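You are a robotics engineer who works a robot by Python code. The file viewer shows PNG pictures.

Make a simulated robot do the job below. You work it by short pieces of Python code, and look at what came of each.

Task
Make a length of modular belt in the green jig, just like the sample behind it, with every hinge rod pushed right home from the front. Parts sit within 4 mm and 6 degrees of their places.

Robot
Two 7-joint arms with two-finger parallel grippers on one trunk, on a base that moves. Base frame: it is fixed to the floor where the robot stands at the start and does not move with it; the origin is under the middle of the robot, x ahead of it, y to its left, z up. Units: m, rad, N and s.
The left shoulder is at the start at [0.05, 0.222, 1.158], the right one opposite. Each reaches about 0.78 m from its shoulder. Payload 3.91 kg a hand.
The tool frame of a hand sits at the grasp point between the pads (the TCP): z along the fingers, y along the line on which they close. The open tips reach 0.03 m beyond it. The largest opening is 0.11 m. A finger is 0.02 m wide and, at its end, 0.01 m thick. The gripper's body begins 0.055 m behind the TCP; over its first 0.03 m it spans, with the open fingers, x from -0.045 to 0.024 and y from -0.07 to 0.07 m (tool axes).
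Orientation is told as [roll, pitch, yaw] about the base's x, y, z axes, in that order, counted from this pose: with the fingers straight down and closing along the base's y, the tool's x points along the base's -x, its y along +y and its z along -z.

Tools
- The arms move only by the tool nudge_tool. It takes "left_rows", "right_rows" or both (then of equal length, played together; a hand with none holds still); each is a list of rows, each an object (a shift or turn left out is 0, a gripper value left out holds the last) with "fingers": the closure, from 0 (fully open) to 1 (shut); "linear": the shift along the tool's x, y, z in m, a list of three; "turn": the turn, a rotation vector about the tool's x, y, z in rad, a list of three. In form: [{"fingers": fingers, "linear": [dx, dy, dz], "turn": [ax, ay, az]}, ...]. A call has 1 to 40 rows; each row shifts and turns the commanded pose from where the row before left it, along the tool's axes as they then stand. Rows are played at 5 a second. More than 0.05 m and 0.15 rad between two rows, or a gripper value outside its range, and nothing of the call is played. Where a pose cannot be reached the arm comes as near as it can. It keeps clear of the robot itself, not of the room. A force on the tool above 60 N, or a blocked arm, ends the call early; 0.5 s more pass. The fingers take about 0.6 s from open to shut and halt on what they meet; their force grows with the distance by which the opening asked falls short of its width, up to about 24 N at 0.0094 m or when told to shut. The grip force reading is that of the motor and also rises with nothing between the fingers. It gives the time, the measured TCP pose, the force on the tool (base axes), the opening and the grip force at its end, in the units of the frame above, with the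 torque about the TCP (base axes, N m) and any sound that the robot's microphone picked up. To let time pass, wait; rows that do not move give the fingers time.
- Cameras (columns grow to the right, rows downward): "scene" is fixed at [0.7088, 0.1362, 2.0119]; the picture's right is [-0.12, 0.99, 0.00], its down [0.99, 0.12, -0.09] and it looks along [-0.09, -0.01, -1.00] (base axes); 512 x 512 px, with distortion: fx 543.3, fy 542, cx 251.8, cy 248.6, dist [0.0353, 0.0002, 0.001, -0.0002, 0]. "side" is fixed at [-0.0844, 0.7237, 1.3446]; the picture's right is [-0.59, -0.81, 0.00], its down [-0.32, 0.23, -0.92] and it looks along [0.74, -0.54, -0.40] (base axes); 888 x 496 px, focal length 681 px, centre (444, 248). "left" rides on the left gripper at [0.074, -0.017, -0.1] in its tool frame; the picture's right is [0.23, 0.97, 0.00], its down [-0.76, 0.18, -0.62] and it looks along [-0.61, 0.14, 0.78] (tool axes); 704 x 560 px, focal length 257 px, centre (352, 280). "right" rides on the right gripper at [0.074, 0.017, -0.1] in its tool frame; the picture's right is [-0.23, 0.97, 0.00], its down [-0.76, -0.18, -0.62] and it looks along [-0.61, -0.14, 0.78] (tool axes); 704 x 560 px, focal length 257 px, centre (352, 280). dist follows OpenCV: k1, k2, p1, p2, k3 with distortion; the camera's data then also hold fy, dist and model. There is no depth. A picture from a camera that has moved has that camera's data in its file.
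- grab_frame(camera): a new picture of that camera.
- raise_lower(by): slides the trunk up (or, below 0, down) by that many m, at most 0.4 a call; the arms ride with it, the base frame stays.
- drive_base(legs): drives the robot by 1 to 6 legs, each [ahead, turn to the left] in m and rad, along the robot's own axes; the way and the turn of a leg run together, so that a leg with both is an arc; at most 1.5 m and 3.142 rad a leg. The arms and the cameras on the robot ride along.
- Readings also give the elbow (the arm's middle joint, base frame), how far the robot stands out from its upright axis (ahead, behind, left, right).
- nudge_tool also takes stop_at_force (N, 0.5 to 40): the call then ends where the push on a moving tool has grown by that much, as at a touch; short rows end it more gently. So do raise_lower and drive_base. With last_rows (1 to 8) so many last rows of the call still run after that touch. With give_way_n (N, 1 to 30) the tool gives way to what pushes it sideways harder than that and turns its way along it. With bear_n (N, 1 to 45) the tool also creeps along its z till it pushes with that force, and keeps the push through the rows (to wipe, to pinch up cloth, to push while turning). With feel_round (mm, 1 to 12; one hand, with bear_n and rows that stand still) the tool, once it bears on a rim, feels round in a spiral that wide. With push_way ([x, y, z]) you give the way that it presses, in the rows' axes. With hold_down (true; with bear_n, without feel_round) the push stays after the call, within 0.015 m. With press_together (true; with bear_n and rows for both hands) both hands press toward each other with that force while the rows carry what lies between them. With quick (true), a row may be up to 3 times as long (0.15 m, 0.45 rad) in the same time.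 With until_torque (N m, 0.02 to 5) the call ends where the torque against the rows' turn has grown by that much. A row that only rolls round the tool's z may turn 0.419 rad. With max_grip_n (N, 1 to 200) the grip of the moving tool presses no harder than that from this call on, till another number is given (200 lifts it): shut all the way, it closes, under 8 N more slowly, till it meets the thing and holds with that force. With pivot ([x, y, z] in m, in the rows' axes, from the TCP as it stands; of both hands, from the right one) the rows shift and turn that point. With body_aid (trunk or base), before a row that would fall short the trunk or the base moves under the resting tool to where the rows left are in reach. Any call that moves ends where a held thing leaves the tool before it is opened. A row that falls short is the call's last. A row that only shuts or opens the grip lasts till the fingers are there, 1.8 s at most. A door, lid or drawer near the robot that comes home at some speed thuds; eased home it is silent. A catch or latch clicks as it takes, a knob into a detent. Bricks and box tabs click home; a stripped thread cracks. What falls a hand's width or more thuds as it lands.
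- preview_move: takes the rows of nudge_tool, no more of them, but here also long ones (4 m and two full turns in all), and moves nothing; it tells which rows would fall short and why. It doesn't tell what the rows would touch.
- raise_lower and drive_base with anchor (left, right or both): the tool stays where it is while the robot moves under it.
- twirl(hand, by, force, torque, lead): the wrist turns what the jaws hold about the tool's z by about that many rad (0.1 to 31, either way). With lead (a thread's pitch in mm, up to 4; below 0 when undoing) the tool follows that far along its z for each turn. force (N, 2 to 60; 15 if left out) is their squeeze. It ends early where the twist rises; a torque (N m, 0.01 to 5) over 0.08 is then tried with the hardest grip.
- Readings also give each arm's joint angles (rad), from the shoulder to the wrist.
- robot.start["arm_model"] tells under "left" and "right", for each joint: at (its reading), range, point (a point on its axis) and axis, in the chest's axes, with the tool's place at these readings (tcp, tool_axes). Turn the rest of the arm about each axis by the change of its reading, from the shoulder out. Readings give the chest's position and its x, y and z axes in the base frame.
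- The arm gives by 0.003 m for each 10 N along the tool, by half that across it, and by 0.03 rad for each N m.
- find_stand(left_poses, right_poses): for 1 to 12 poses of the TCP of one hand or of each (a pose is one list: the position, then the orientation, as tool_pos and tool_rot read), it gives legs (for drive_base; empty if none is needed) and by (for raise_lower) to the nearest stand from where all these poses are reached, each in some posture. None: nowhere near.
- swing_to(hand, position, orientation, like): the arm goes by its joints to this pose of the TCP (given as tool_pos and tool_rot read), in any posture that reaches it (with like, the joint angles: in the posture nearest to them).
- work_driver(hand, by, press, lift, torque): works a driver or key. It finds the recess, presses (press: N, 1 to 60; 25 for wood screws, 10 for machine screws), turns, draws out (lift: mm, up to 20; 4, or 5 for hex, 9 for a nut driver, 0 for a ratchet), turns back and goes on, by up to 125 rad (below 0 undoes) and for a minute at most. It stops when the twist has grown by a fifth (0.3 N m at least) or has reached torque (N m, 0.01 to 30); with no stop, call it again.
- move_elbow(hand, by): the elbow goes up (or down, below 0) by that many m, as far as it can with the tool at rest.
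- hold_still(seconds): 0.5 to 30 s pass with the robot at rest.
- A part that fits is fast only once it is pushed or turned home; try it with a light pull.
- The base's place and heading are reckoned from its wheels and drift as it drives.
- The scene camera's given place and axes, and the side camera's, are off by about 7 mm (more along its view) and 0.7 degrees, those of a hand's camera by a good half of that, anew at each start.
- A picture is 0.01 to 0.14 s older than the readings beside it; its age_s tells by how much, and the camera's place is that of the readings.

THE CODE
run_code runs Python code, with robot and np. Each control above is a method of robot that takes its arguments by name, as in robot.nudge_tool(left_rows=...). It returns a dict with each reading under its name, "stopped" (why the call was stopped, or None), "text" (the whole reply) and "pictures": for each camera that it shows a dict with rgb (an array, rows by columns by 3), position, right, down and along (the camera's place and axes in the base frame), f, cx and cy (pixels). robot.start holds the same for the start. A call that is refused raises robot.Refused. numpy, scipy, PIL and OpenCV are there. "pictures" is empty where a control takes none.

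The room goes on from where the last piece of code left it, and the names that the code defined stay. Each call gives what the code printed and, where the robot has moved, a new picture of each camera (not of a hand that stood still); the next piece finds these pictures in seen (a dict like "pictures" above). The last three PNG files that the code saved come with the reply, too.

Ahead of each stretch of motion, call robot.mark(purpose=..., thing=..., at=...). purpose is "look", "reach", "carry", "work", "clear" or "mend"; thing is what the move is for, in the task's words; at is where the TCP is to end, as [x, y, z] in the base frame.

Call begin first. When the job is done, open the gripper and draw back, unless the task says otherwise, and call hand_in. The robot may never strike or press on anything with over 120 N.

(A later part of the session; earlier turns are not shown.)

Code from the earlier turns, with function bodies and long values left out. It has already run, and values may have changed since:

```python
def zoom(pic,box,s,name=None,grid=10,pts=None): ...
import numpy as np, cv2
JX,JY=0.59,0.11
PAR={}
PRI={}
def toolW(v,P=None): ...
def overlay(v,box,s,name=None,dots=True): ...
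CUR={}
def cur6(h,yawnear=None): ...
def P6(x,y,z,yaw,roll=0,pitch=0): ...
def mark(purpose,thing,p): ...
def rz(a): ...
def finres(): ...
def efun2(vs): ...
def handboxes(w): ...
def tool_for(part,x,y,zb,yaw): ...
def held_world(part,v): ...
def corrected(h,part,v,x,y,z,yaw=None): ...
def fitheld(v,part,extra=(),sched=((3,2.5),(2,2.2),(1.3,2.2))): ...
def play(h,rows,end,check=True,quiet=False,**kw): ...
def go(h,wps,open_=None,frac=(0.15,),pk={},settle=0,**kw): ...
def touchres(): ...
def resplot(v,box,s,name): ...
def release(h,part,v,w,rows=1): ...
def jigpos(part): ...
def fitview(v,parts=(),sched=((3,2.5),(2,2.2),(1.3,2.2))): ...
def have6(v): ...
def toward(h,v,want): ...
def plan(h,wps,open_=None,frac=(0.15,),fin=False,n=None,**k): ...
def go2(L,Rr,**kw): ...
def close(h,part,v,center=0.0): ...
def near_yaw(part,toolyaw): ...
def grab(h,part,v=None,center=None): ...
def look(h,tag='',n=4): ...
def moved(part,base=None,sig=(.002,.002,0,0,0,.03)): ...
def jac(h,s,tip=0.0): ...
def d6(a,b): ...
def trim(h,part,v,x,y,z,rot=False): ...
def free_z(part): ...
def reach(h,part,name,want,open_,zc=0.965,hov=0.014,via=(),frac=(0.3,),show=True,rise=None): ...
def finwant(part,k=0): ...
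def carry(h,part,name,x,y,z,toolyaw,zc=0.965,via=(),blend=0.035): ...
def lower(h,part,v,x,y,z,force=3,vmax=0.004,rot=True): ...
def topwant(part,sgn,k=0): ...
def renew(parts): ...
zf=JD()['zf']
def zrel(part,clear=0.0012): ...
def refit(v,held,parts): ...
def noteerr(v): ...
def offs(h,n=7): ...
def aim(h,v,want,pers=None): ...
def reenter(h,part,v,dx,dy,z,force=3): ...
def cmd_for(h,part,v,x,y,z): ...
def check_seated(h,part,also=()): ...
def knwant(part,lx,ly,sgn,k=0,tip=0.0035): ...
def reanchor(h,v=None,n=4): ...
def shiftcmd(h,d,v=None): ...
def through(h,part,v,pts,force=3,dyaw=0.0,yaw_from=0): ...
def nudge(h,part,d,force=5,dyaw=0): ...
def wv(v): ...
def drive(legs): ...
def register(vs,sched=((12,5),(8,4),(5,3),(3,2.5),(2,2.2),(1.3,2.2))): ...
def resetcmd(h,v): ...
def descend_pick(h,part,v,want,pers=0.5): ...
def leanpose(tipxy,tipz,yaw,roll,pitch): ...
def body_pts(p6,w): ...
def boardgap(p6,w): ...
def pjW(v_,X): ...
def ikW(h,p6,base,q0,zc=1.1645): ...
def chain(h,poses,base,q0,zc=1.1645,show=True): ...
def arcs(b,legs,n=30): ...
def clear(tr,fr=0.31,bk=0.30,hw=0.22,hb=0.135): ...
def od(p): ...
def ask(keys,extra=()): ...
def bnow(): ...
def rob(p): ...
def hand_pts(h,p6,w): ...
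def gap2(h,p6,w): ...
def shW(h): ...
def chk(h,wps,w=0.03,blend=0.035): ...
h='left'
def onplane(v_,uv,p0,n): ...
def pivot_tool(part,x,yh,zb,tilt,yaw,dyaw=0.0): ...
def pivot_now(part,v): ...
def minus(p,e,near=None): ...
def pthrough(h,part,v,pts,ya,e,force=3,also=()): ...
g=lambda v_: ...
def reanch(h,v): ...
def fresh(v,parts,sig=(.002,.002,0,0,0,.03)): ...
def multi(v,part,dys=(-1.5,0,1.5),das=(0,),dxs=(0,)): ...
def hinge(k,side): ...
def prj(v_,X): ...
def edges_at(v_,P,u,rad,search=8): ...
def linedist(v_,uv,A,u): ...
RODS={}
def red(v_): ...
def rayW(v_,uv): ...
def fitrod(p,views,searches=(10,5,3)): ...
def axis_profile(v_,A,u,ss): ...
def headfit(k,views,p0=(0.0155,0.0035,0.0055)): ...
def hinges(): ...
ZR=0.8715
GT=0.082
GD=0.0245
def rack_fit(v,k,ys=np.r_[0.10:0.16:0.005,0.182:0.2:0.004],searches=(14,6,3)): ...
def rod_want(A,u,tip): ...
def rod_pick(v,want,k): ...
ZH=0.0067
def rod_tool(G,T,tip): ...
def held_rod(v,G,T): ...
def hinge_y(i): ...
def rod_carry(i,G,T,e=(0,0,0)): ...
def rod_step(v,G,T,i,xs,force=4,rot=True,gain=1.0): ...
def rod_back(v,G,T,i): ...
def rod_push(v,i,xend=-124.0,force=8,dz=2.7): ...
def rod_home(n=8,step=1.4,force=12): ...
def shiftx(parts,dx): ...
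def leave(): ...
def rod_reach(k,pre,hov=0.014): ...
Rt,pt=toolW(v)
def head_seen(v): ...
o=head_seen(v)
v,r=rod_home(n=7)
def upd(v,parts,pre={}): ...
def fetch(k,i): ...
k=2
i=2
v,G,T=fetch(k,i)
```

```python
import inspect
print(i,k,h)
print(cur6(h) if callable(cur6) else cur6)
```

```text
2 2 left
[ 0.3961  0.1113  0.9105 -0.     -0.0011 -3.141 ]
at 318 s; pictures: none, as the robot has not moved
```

```python
yh=np.mean(hinge_y(i)); print(hinge_y(i))
mark('work','hinge rod',rod_tool(G,T,(-36,yh,6.7)))
v,r=rod_step(v,G,T,i,list(np.linspace(-106,-89.4,5)),force=6,gain=0.8); print(r['stopped'])
zoom(g(v),(220,10,480,150),5,'a.png')
```

```text
(np.float64(1.4), np.float64(1.0))
corr [3.7 1.  0.4 0.  0.  0. ]
t 319.0 stop=None
 left W[0.4162 0.1124 0.9098] rpy[-0.003 -0.004 -3.137] F[0.3, 1.2, 0.6] T[-0.02, -0.01, 0.0] open 0.0045 grip 23.9 q[ 1.13  1.   -1.28  2.11  1.34 -1.62 -0.64] elbow[0.63 0.31 1.09] 
   left joints allow a turn about the tool's z of: [2.269, -3.665] stops so far: 3
   err [-0.2  0.2 -1.1]
fit n 1015 mad 0.49 view [-0.3 -0.8  0.6  1.8  1.8 -0.4]
e [-0.1 -0.6  0.6  4.8  5.   2.9]
None
at 319 s; pictures: scene, left, side, a.png
```

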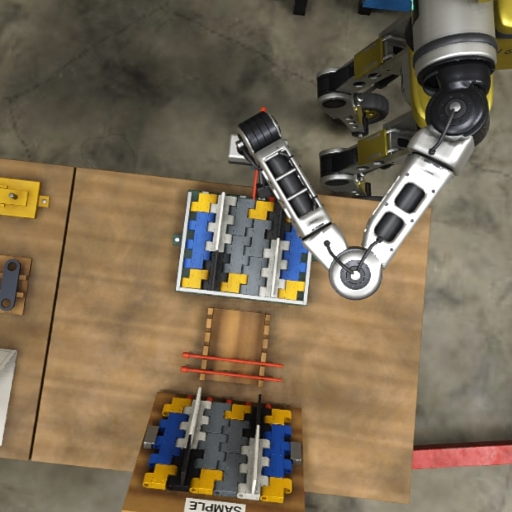

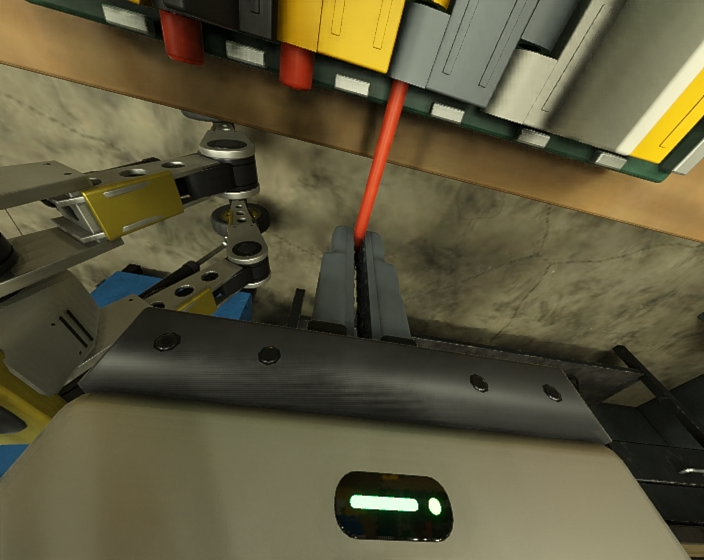

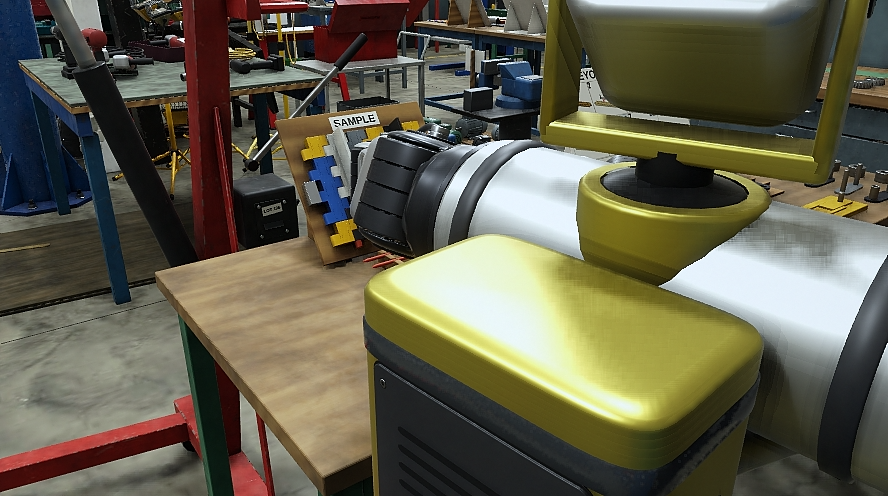

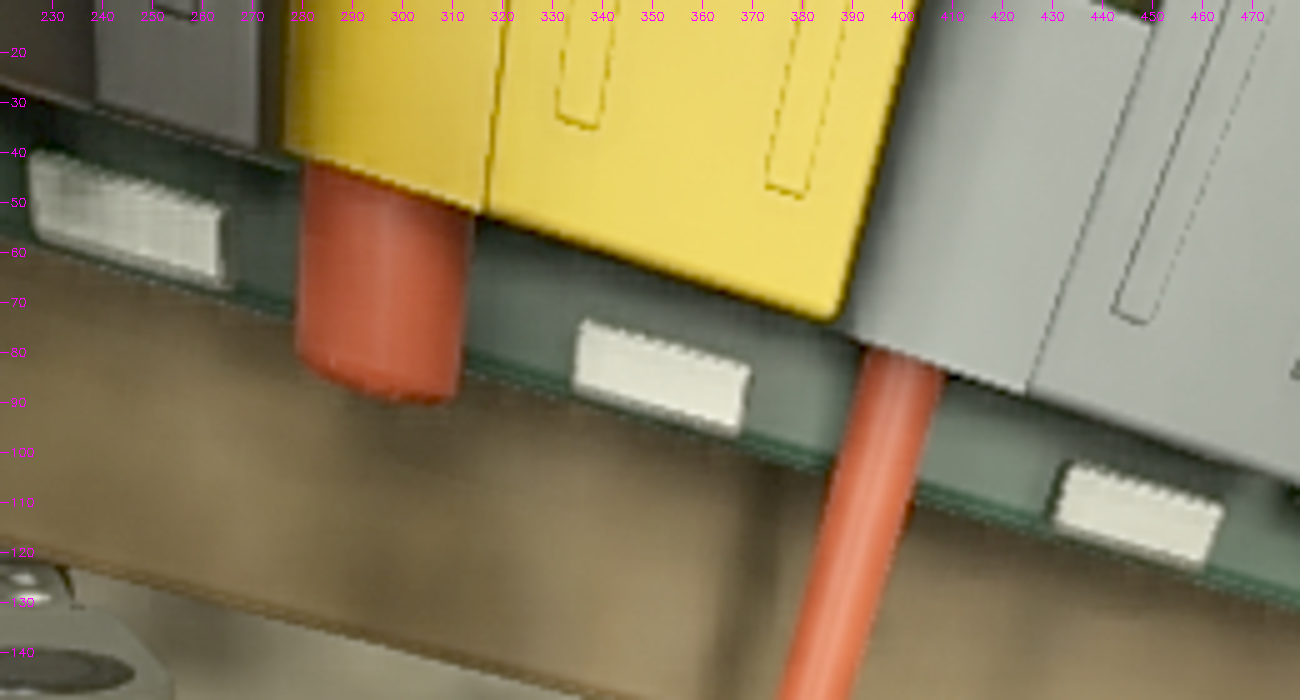

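```python
v,r=rod_step(v,G,T,i,list(np.linspace(-85,-36,11)),force=6,gain=0.8); print(r['stopped'])
assert not r['stopped']
v,tip=rod_back(v,G,T,i); o=head_seen(v)
zoom(g(v),(240,80,480,280),4,'a.png')
```

```text
corr [ 5.4 -0.6 -0.4  0.   0.   0. ]
t 321.6 stop=None
 left W[0.4722 0.1123 0.9109] rpy[-0.003 -0.004 -3.137] F[0.2, 0.2, -0.6] T[-0.02, 0.0, -0.04] open 0.0046 grip 23.7 q[ 1.11  1.14 -1.25  2.06  1.37 -1.57 -0.82] elbow[0.64 0.35 1.1 ] 
   left joints allow a turn about the tool's z of: [2.094, -3.84] stops so far: 3
   err [1.5 0.7 0.5]
fit n 2252 mad 0.28 view [-1.4 -1.  -0.1  5.5  0.3 -2. ]
e [-0.6 -0.7  1.   8.7  3.7  1.2]
None
t 324.2 stop=None
 left W[0.3282 0.1119 0.9029] rpy[-0.003 -0.002 -3.136] F[-0.5, -0.5, -0.3] T[0.01, 0.01, -0.03] open 0.0000 grip 19.3 q[ 1.16  0.73 -1.35  2.1   1.28 -1.67 -0.38] elbow[0.58 0.25 1.07] 
   left joints allow a turn about the tool's z of: [2.618, -3.491] stops so far: 3
   err [-0.4  0.3 -2.2]
rod off [-1.7 -1.7 -1.7 -1.7] head begins 14.2
at 324 s; pictures: scene, left, side, a.png
```

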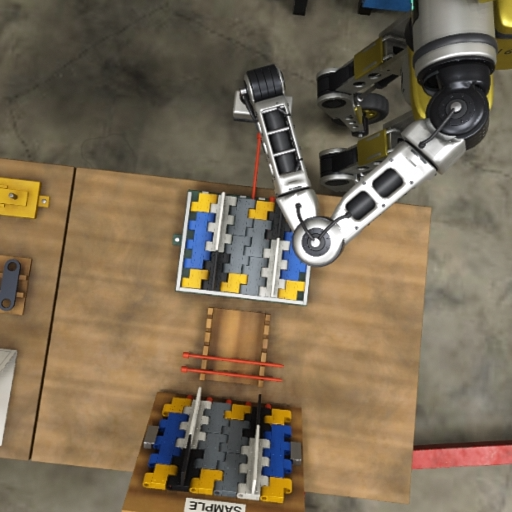

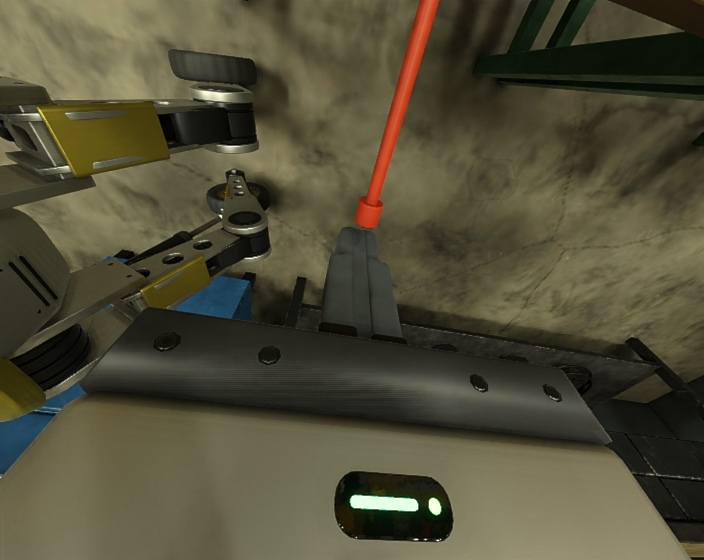

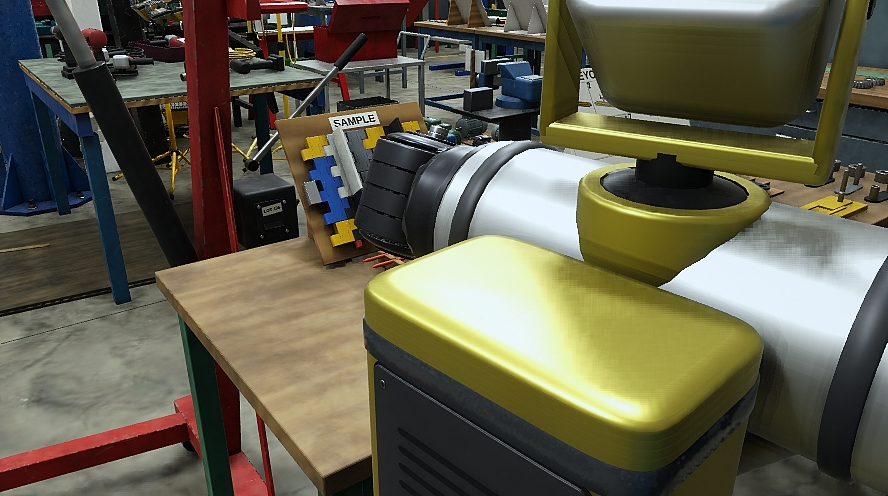

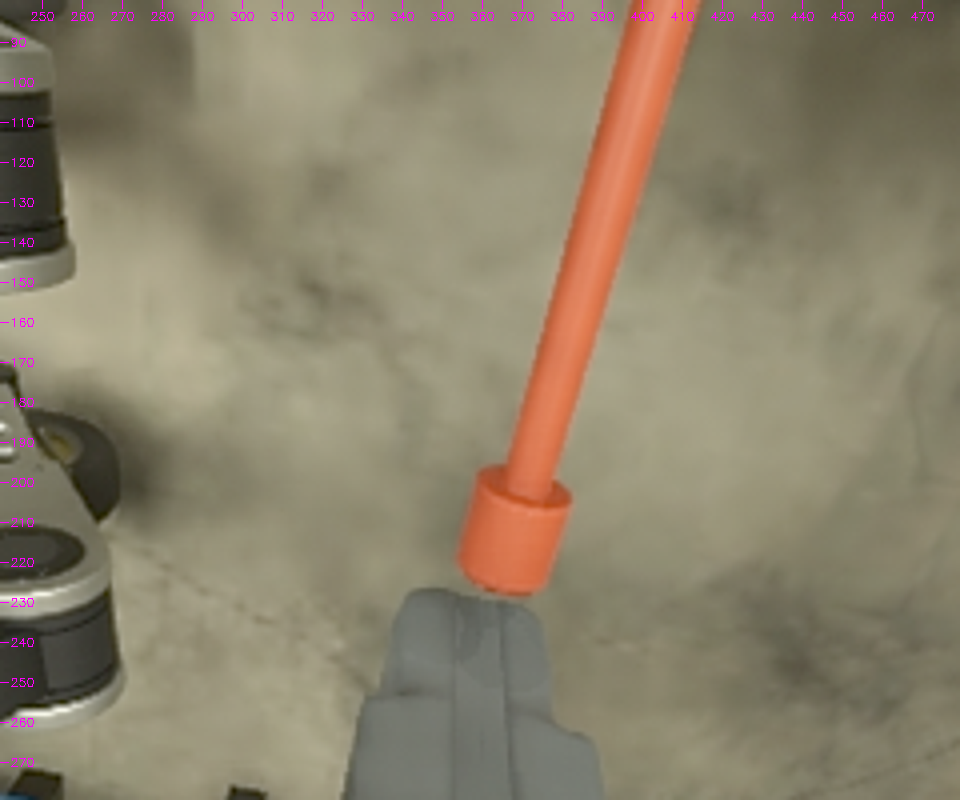

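```python
v,r=rod_push(v,i,xend=-122.5); print(r['stopped'])
zoom(g(v),(240,80,480,280),4,'b.png')
if not r['stopped']:
    v,r=rod_home(n=8); print(r['stopped'])
zoom(g(v),(240,80,480,280),4,'a.png')
```

```text
t 330.3 stop=None
 left W[0.4711 0.1104 0.9071] rpy[-0.003 -0.004 -3.136] F[0.5, 0.6, 0.5] T[-0.03, 0.01, 0.02] open 0.0000 grip 18.8 q[ 1.12  1.14 -1.27  2.06  1.36 -1.56 -0.82] elbow[0.64 0.35 1.11] 
   left joints allow a turn about the tool's z of: [2.094, -3.84] stops so far: 3
   err [ 1.2 -1.3 -0.7]
fit n 2213 mad 0.39 view [-2.  -0.4  0.6  4.2  1.4 -1.6]
tcp [-120.4    1.    28.8]
None
t 332.1 stop=stopped in row 7 (left hand): the force on the tool changed by as much as was asked; the commanded pose now lies on the row's line, as far along as the tool got
 left W[0.4708 0.1116 0.9071] rpy[-0.004 -0.011  3.139] F[-2.2, 0.5, -0.1] T[-0.02, 0.1, 0.05] open 0.0000 grip 18.8 q[ 1.12  1.15 -1.26  2.05  1.37 -1.55 -0.83] elbow[0.64 0.35 1.1 ] 
   left joints allow a turn about the tool's z of: [2.094, -3.84] stops so far: 3 stopped in row 7 (left hand): the force on the tool changed by as much as was asked; the commanded pose now lies on the row's line, as far along as the tool got
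   err [ 0.  -0.2 -0.7]
[]
fit n 2188 mad 0.44 view [ 0.8 -0.3  0.1  3.7  1.4  0.3]
tcp [-118.5    0.9   29. ]
stopped in row 7 (left hand): the force on the tool changed by as much as was asked; the commanded pose now lies on the row's line, as far along as the tool got
at 332 s; pictures: scene, left, side, b.png, a.png
```

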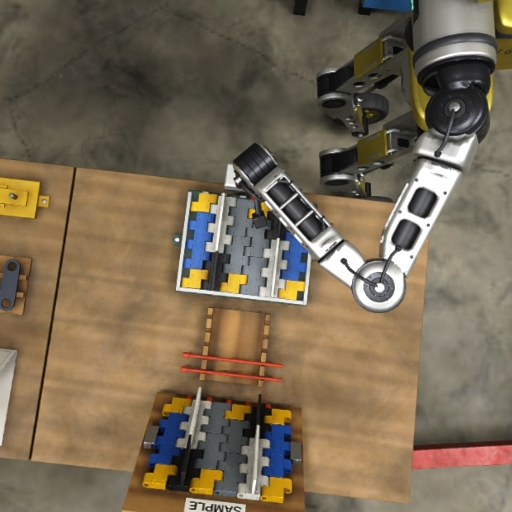

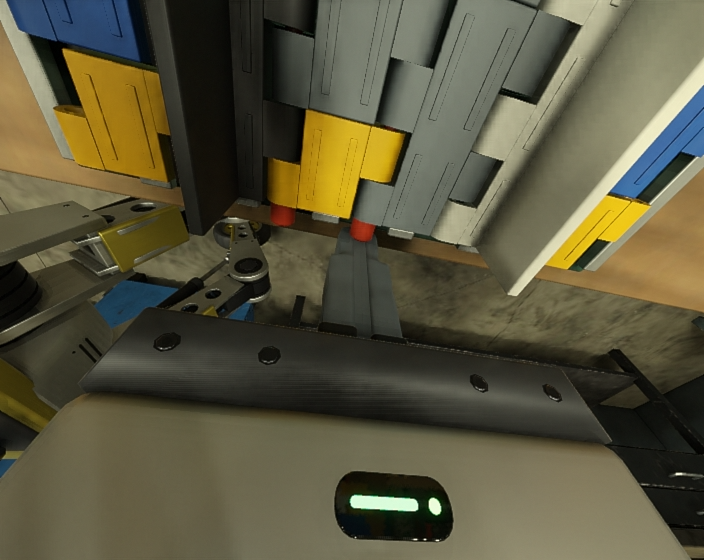

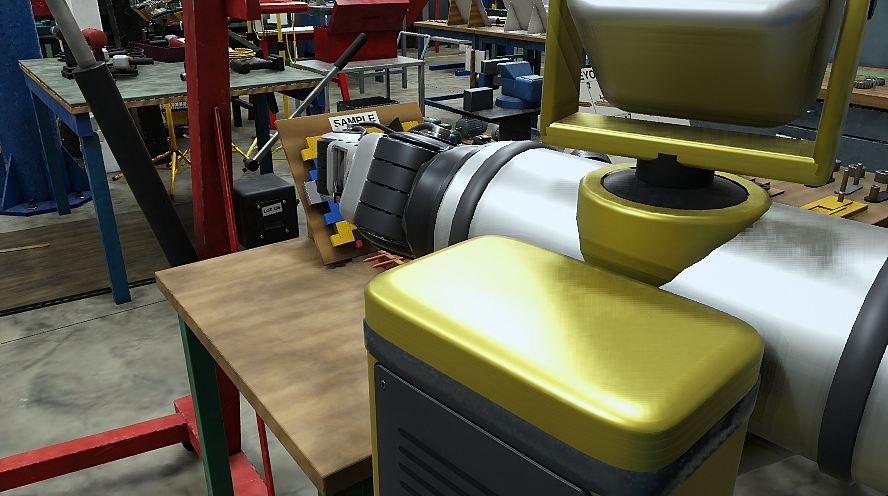

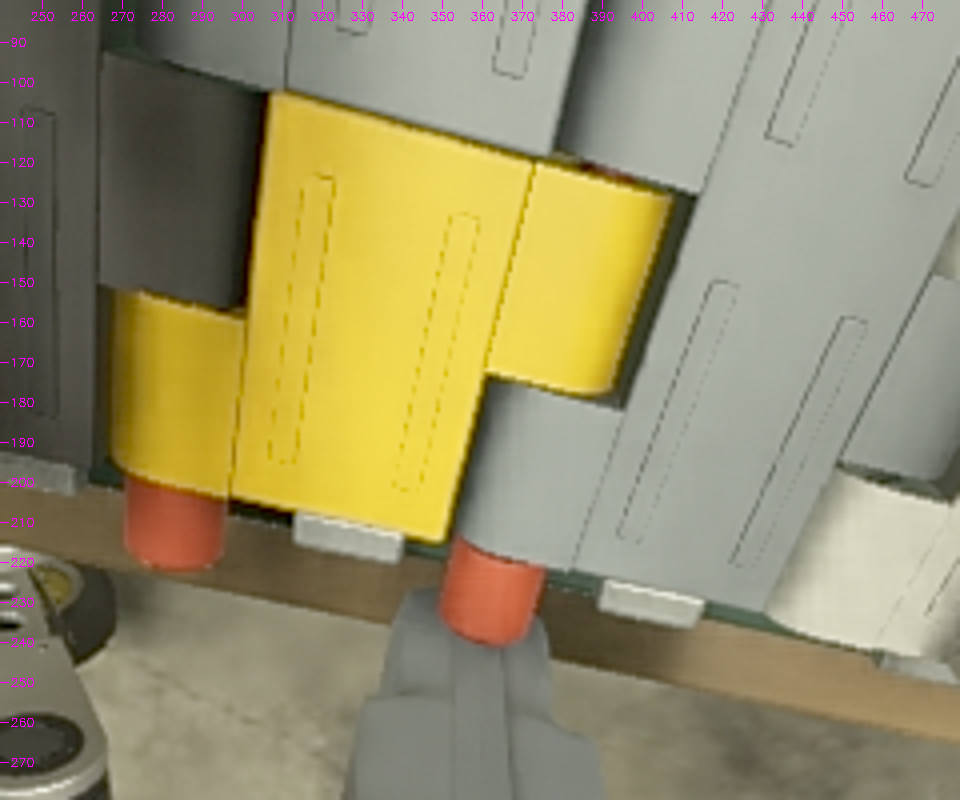

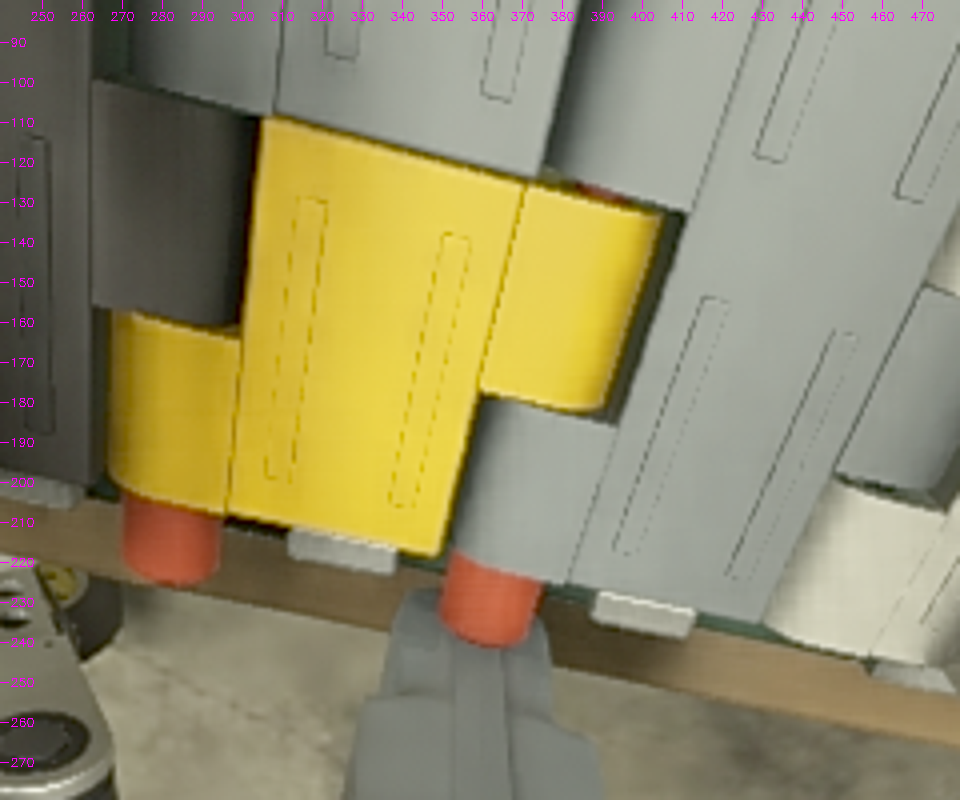

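```python
upd(v,['yE','gA','gC','kL','wB'],{'gA':1.2})
print(hinges() if callable(hinges) else hinges)
```

```text
fit n 2423 mad 0.21 view [ 0.6  0.1  0.1  1.4 -0.6 -1. ]
   yE [-77.81  21.38   0.     0.     0.     0.17] sd [0.04 0.05 0.   0.   0.   1.82] n 167
   gA [-57.54 -19.19   0.     0.     0.    -0.31] sd [0.03 0.05 0.   0.   0.   0.81] n 470
   gC [-18.46  20.96   0.     0.     0.     0.76] sd [0.03 0.06 0.   0.   0.   1.26] n 128
   kL [-58.39  61.47   0.     0.     0.    -0.02] sd [0.03 0.04 0.   0.   0.   0.81] n 461
   wB [-38.64 -59.15   0.     0.     0.    -0.5 ] sd [0.04 0.05 0.   0.   0.   0.9 ] n 369
tcp [-118.7    1.3   29. ]
hinge 1 [[81.23, 81.31], [81.41, 81.27], [81.57, 81.67]] | [[81.48, 81.46], [81.75, 82.05]]
hinge 2 [[41.48, 41.46], [41.75, 42.05]] | [[41.32, 41.44], [40.43, 41.49], [42.31, 42.11]]
hinge 3 [[1.32, 1.44], [0.43, 1.49], [2.31, 2.11]] | [[1.03, 0.59], [2.13, 2.21], [2.29, 2.65]]
hinge 4 [[-38.97, -39.41], [-37.87, -37.79], [-37.71, -37.35]] | [[-38.63, -39.67], [-38.33, -38.09]]
hinge 5 [[-78.63, -79.67], [-78.33, -78.09]] | [[-79.23, -79.01], [-79.62, -77.86], [-78.63, -77.97]]
None
at 332 s; pictures: none, as the robot has not moved
```

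```python
print(RODS[3],RODS[4],GT,ZR,GD)
for k_ in (2,3,4):
    want=P6(RODS[k_][:2].mean(),0.2137-GT,ZR+GD,-np.pi/2); ov=want.copy(); ov[2]=0.972
    chk(h,[*leave(),ov,want],0.018,blend=0.03); print(k_,gap2(h,want,0.018),gap2(h,ov,0.018))
```

```text
[0.8276 0.8275 0.8709 0.8721 0.0029] [0.8564 0.8567 0.871  0.8713 0.0029] 0.082 0.8715 0.0245
rows 17 wd 0.329..0.521 board gap 0.040
2 0.039617874665475034 0.07022321577166726
rows 17 wd 0.329..0.543 board gap 0.018
3 0.017654347173752902 0.04907532609322853
rows 17 wd 0.329..0.567 board gap 0.004
4 0.004299999999999998 0.028455937978393468
at 332 s; pictures: none, as the robot has not moved
```

```python
k=3;i=3
v,G,T=fetch(k,i)
```

```text
rows 17 wd 0.329..0.541 board gap 0.026
t 336.3 stop=None
 left W[0.83   0.1316 0.9093] rpy[-0.002  0.003 -1.569] F[0.3, 0.9, 0.4] T[-0.02, -0.05, 0.01] open 0.0181 grip 0.0 q[ 1.16  1.28 -1.18  0.89  1.48 -1.49 -0.54] elbow[0.66 0.38 1.12] 
   left joints allow a turn about the tool's z of: [2.443, -3.491] stops so far: 3
   err [ 2.4 -0.1 -0.7]
fit n 528 mad 0.33 view [-0.4  0.3  0.3 -0.9  0.4 -2. ]
e [ 1.9 -0.3 -0.4  2.3  2.2 -0.9]
rod 3 x [827.53 827.69] n 17 mad 0.05 r 2.96 tip y 214.7
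[ -1.9   1.3 -13.6   2.2  -2.3   0.1]
fit n 518 mad 0.19 view [-0.3 -0.   0.4 -1.5 -0.4 -2.1]
   wA [41.24 62.28  0.    0.    0.   -0.63] sd [0.08 0.49 0.   0.   0.   5.41] n 84
   gD [61.14 22.25  0.    0.    0.   -0.52] sd [0.06 0.43 0.   0.   0.   3.62] n 136
   yC [ 81.04 -17.98   0.     0.     0.     0.21] sd [0.08 0.44 0.   0.   0.   4.04] n 122
t 337.5 stop=None
 left W[0.8297 0.1315 0.8971] rpy[-0.002  0.001 -1.569] F[0.2, 0.4, 0.2] T[-0.01, -0.02, 0.02] open 0.0181 grip 0.1 q[ 1.13  1.27 -1.18  0.89  1.5  -1.46 -0.54] elbow[0.65 0.38 1.12] 
   left joints allow a turn about the tool's z of: [2.443, -3.491] stops so far: 3
   err [ 4.2 -1.7  0.8]
t 338.1 stop=None
 left W[0.8277 0.1309 0.8972] rpy[-0.002  0.003 -1.569] F[-0.8, 0.4, 0.5] T[0.01, 0.0, 0.02] open 0.0042 grip 24.2 q[ 1.13  1.28 -1.18  0.9   1.5  -1.46 -0.53] elbow[0.65 0.38 1.12] 
   left joints allow a turn about the tool's z of: [2.443, -3.491] stops so far: 3
fit n 319 mad 0.22 view [-0.3  1.  -0.7 -0.3 -0.7 -1. ]
rod 3 x [827.49 828.13] n 12 mad 0.04 r 3.05 tip y 214.5
in hand: grip [ 0.    0.13 25.6 ] tip [81.88  0.44 25.84]
rows 17 wd 0.357..0.539 board gap 0.026
t 342.5 stop=None
 left W[0.4012 0.0725 0.9097] rpy[-0.    -0.    -3.136] F[0.2, 0.0, -0.6] T[0.05, -0.02, 0.02] open 0.0042 grip 23.6 q[ 1.16  0.87 -1.27  1.95  1.32 -1.65 -0.66] elbow[0.6  0.28 1.08] 
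   left joints allow a turn about the tool's z of: [2.269, -3.84] stops so far: 3
   err [ 3.6  1.3 -1.5]
fit n 847 mad 0.27 view [-0.3 -0.5  0.8  1.3  1.  -0.5]
e [2.9 0.1 0.2 1.6 4.  1. ]
held rod y [0.25 0.28] n 18 r 2.92 seen length 82.2 of 81.9 
 tip at [-107.67  -38.39    6.52] dir mrad [ 4.3 -4. ]
(np.float64(-38.63), np.float64(-38.97))
at 343 s; pictures: scene, left, side, a.png
```

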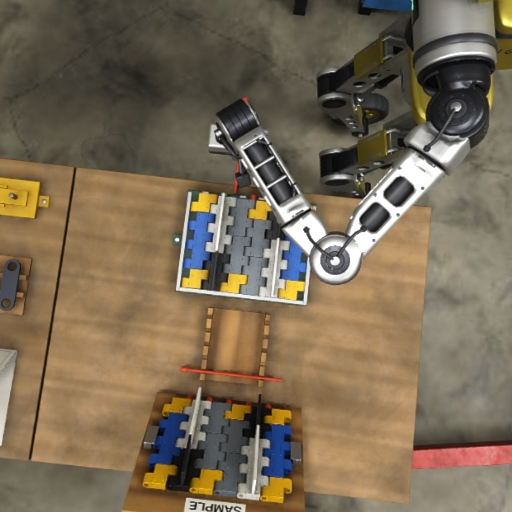

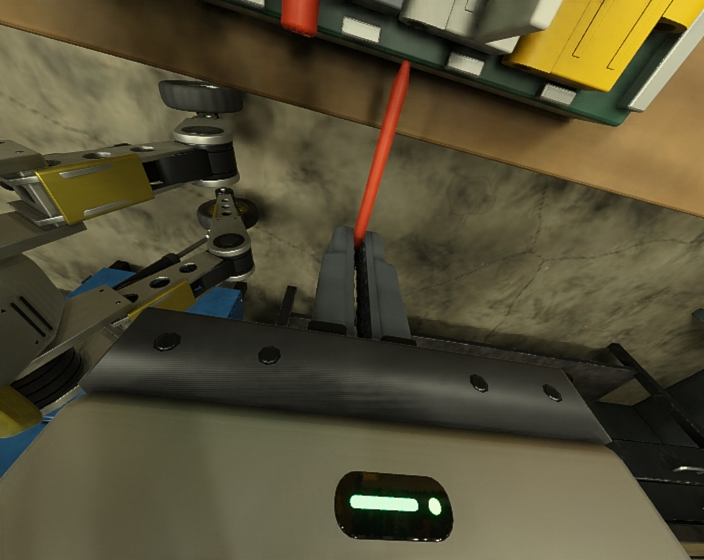

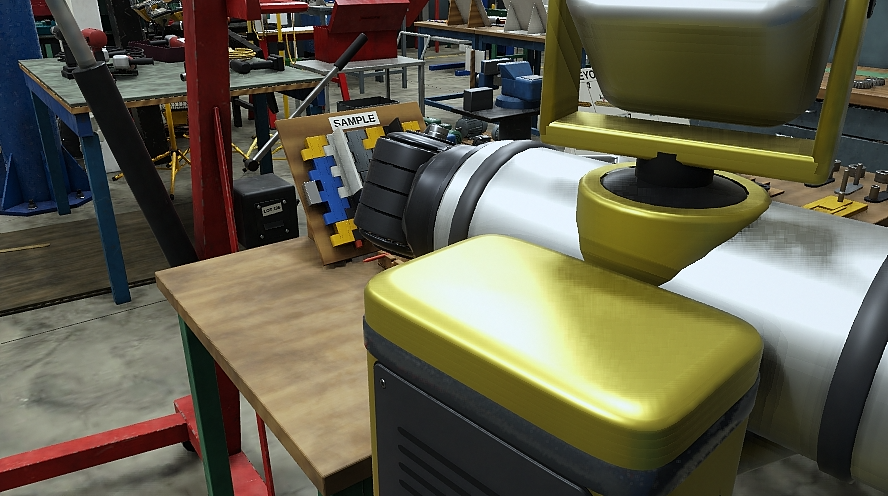

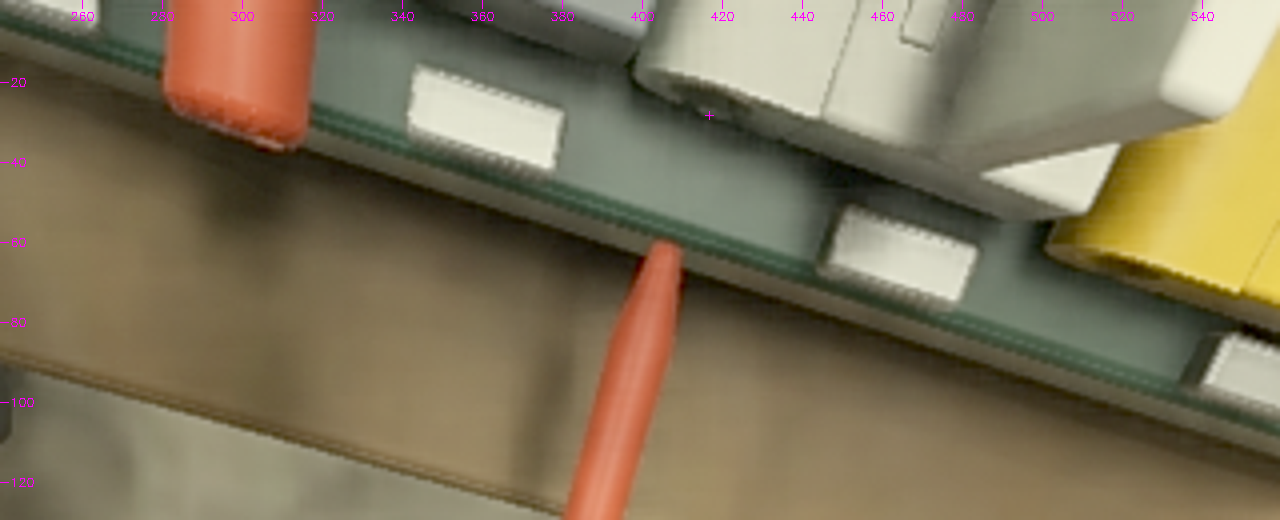

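```python
yh=np.mean(hinge_y(i))
mark('work','hinge rod',rod_tool(G,T,(-36,yh,6.7)))
v,r=rod_step(v,G,T,i,list(np.linspace(-104.5,-89.4,5)),force=6,gain=0.8); print(r['stopped'])
zoom(g(v),(220,10,480,150),5,'b.png')
assert not r['stopped']
v,r=rod_step(v,G,T,i,list(np.linspace(-85,-36,11)),force=6,gain=0.8); print(r['stopped'])
assert not r['stopped']
v,tip=rod_back(v,G,T,i); o=head_seen(v)
zoom(g(v),(240,80,480,280),4,'a.png')
```

```text
corr [ 3.2 -0.1  0.1  0.   0.  -3.5]
t 343.9 stop=None
 left W[0.4181 0.071  0.9112] rpy[-0.    -0.002  3.139] F[0.0, 0.3, -0.4] T[-0.01, 0.03, -0.01] open 0.0042 grip 24.1 q[ 1.15  0.91 -1.26  1.94  1.33 -1.64 -0.72] elbow[0.61 0.28 1.08] 
   left joints allow a turn about the tool's z of: [2.269, -3.84] stops so far: 3
   err [ 2.2 -0.2 -0.1]
fit n 1077 mad 0.30 view [-0.8 -0.7  0.   0.8  2.6 -0.3]
e [ 1.1 -0.7  0.5  1.1  7.4 -3.4]
None
corr [ 6.3  0.9 -0.1  0.   0.   0. ]
t 346.7 stop=None
 left W[0.474  0.0706 0.9114] rpy[-0.    -0.002  3.139] F[-0.4, -0.3, -0.8] T[-0.01, 0.04, 0.0] open 0.0043 grip 24.0 q[ 1.17  1.04 -1.27  1.9   1.37 -1.59 -0.88] elbow[0.63 0.32 1.1 ] 
   left joints allow a turn about the tool's z of: [2.094, -3.84] stops so far: 3
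   err [ 2.8 -1.5  0.1]
fit n 1892 mad 0.30 view [-0.6 -0.1  0.7  0.4  1.5 -0.7]
e [ 2.2 -1.3  1.   0.7  6.2 -3.9]
None
t 349.2 stop=None
 left W[0.3296 0.0719 0.9052] rpy[-0.     0.003  3.14 ] F[0.1, -0.1, 1.1] T[0.0, -0.02, 0.0] open 0.0001 grip 18.6 q[ 1.17  0.67 -1.32  1.95  1.28 -1.68 -0.48] elbow[0.57 0.23 1.07] 
   left joints allow a turn about the tool's z of: [2.443, -3.491] stops so far: 3
   err [ 2.1 -0.2  0.1]
rod off [-1.6 -1.7 -1.7 -1.8] head begins 14.2
at 349 s; pictures: scene, left, side, b.png, a.png
```

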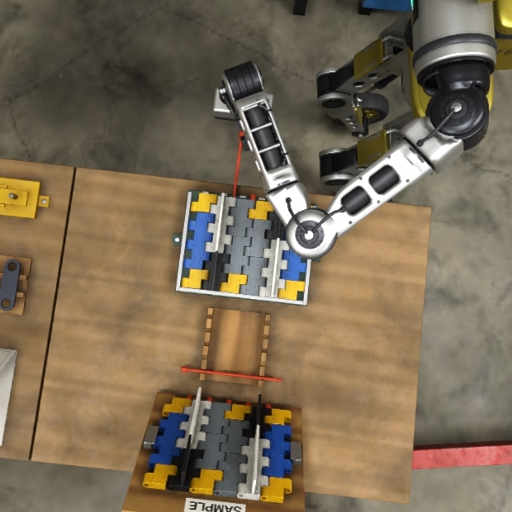

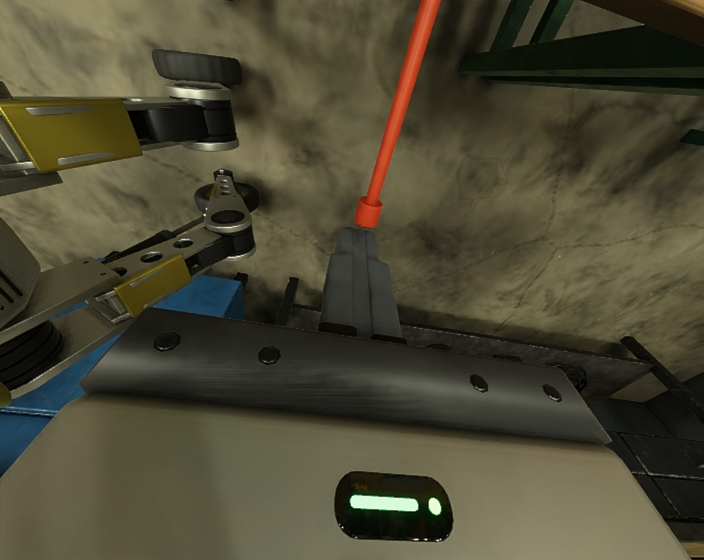

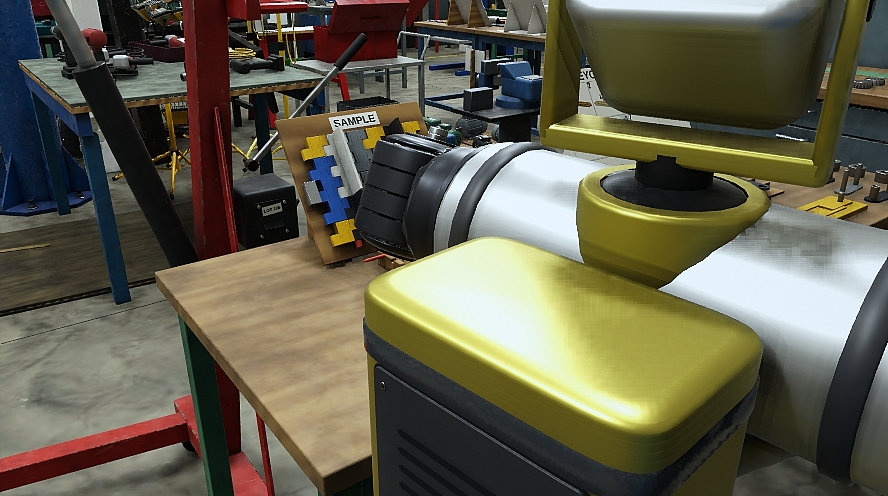

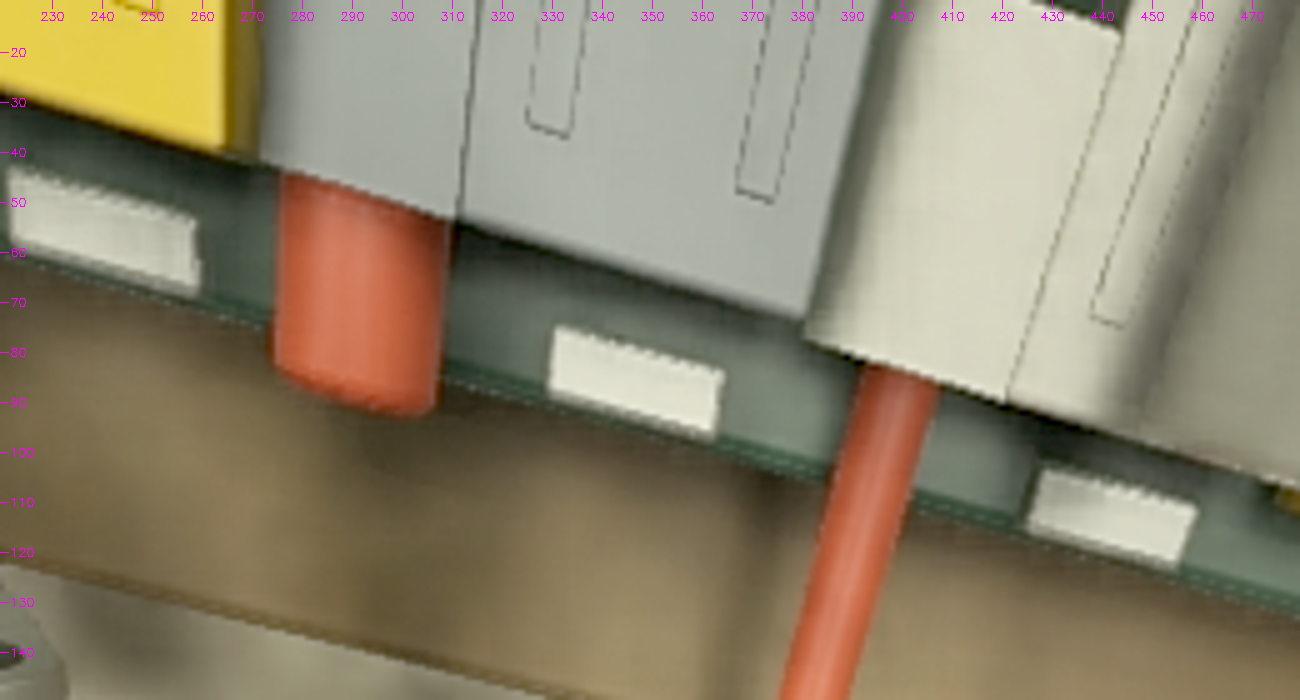

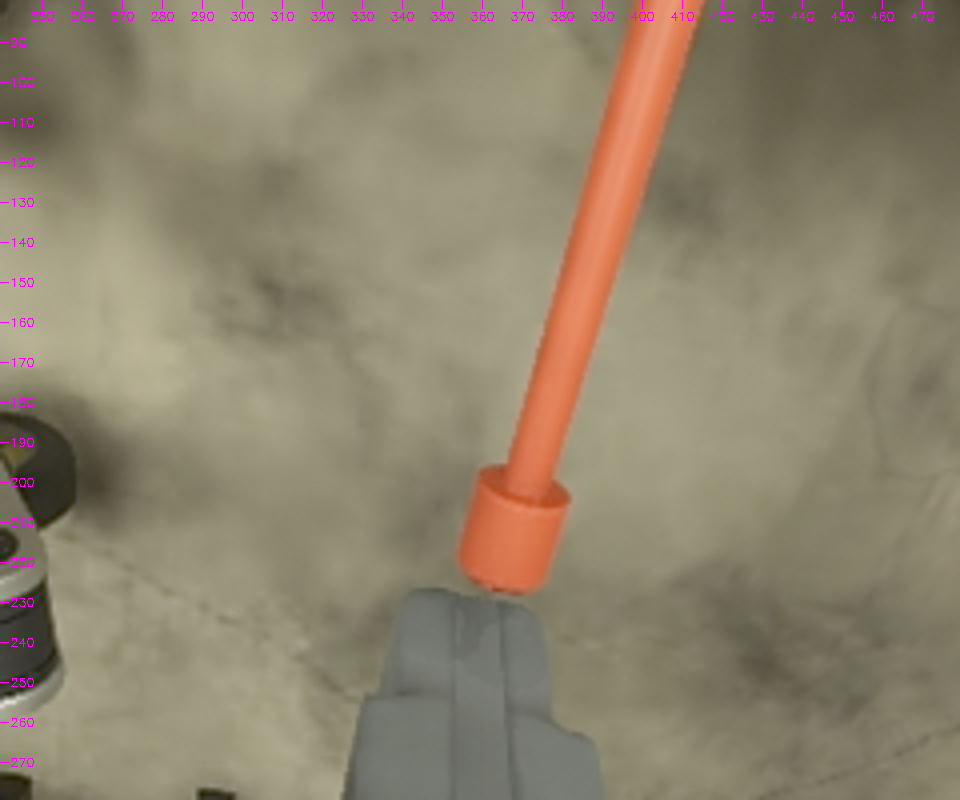

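```python
v,r=rod_push(v,i,xend=-122.5); print(r['stopped'])
zoom(g(v),(240,80,480,280),4,'b.png')
if not r['stopped']:
    v,r=rod_home(n=8); print(r['stopped'])
zoom(g(v),(240,80,480,280),4,'a.png')
```

```text
t 355.2 stop=None
 left W[0.4661 0.0711 0.9095] rpy[-0.     0.003  3.14 ] F[0.2, -0.3, 0.5] T[-0.03, -0.03, -0.04] open 0.0001 grip 18.5 q[ 1.15  1.02 -1.26  1.9   1.35 -1.59 -0.86] elbow[0.63 0.31 1.1 ] 
   left joints allow a turn about the tool's z of: [2.094, -3.84] stops so far: 3
   err [ 0.4 -0.1  1.7]
fit n 1977 mad 0.37 view [ 0.2 -0.9 -0.6 -2.7  0.5  1. ]
tcp [-123.9  -39.4   29.6]
None
t 357.2 stop=stopped in row 8 (left hand): the force on the tool changed by as much as was asked; the commanded pose now lies on the row's line, as far along as the tool got
 left W[0.4709 0.0711 0.9082] rpy[-0.003 -0.011  3.134] F[-4.0, 0.0, 0.0] T[0.0, 0.09, 0.02] open 0.0001 grip 18.7 q[ 1.15  1.03 -1.25  1.89  1.36 -1.58 -0.89] elbow[0.63 0.32 1.1 ] 
   left joints allow a turn about the tool's z of: [2.094, -3.84] stops so far: 3 stopped in row 8 (left hand): the force on the tool changed by as much as was asked; the commanded pose now lies on the row's line, as far along as the tool got
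   err [ 0.  -0.1  0.4]
[]
fit n 2009 mad 0.39 view [-0.5 -0.1  0.   4.2  2.5 -1.8]
tcp [-119.4  -38.7   30.2]
stopped in row 8 (left hand): the force on the tool changed by as much as was asked; the commanded pose now lies on the row's line, as far along as the tool got
at 357 s; pictures: scene, left, side, b.png, a.png
```

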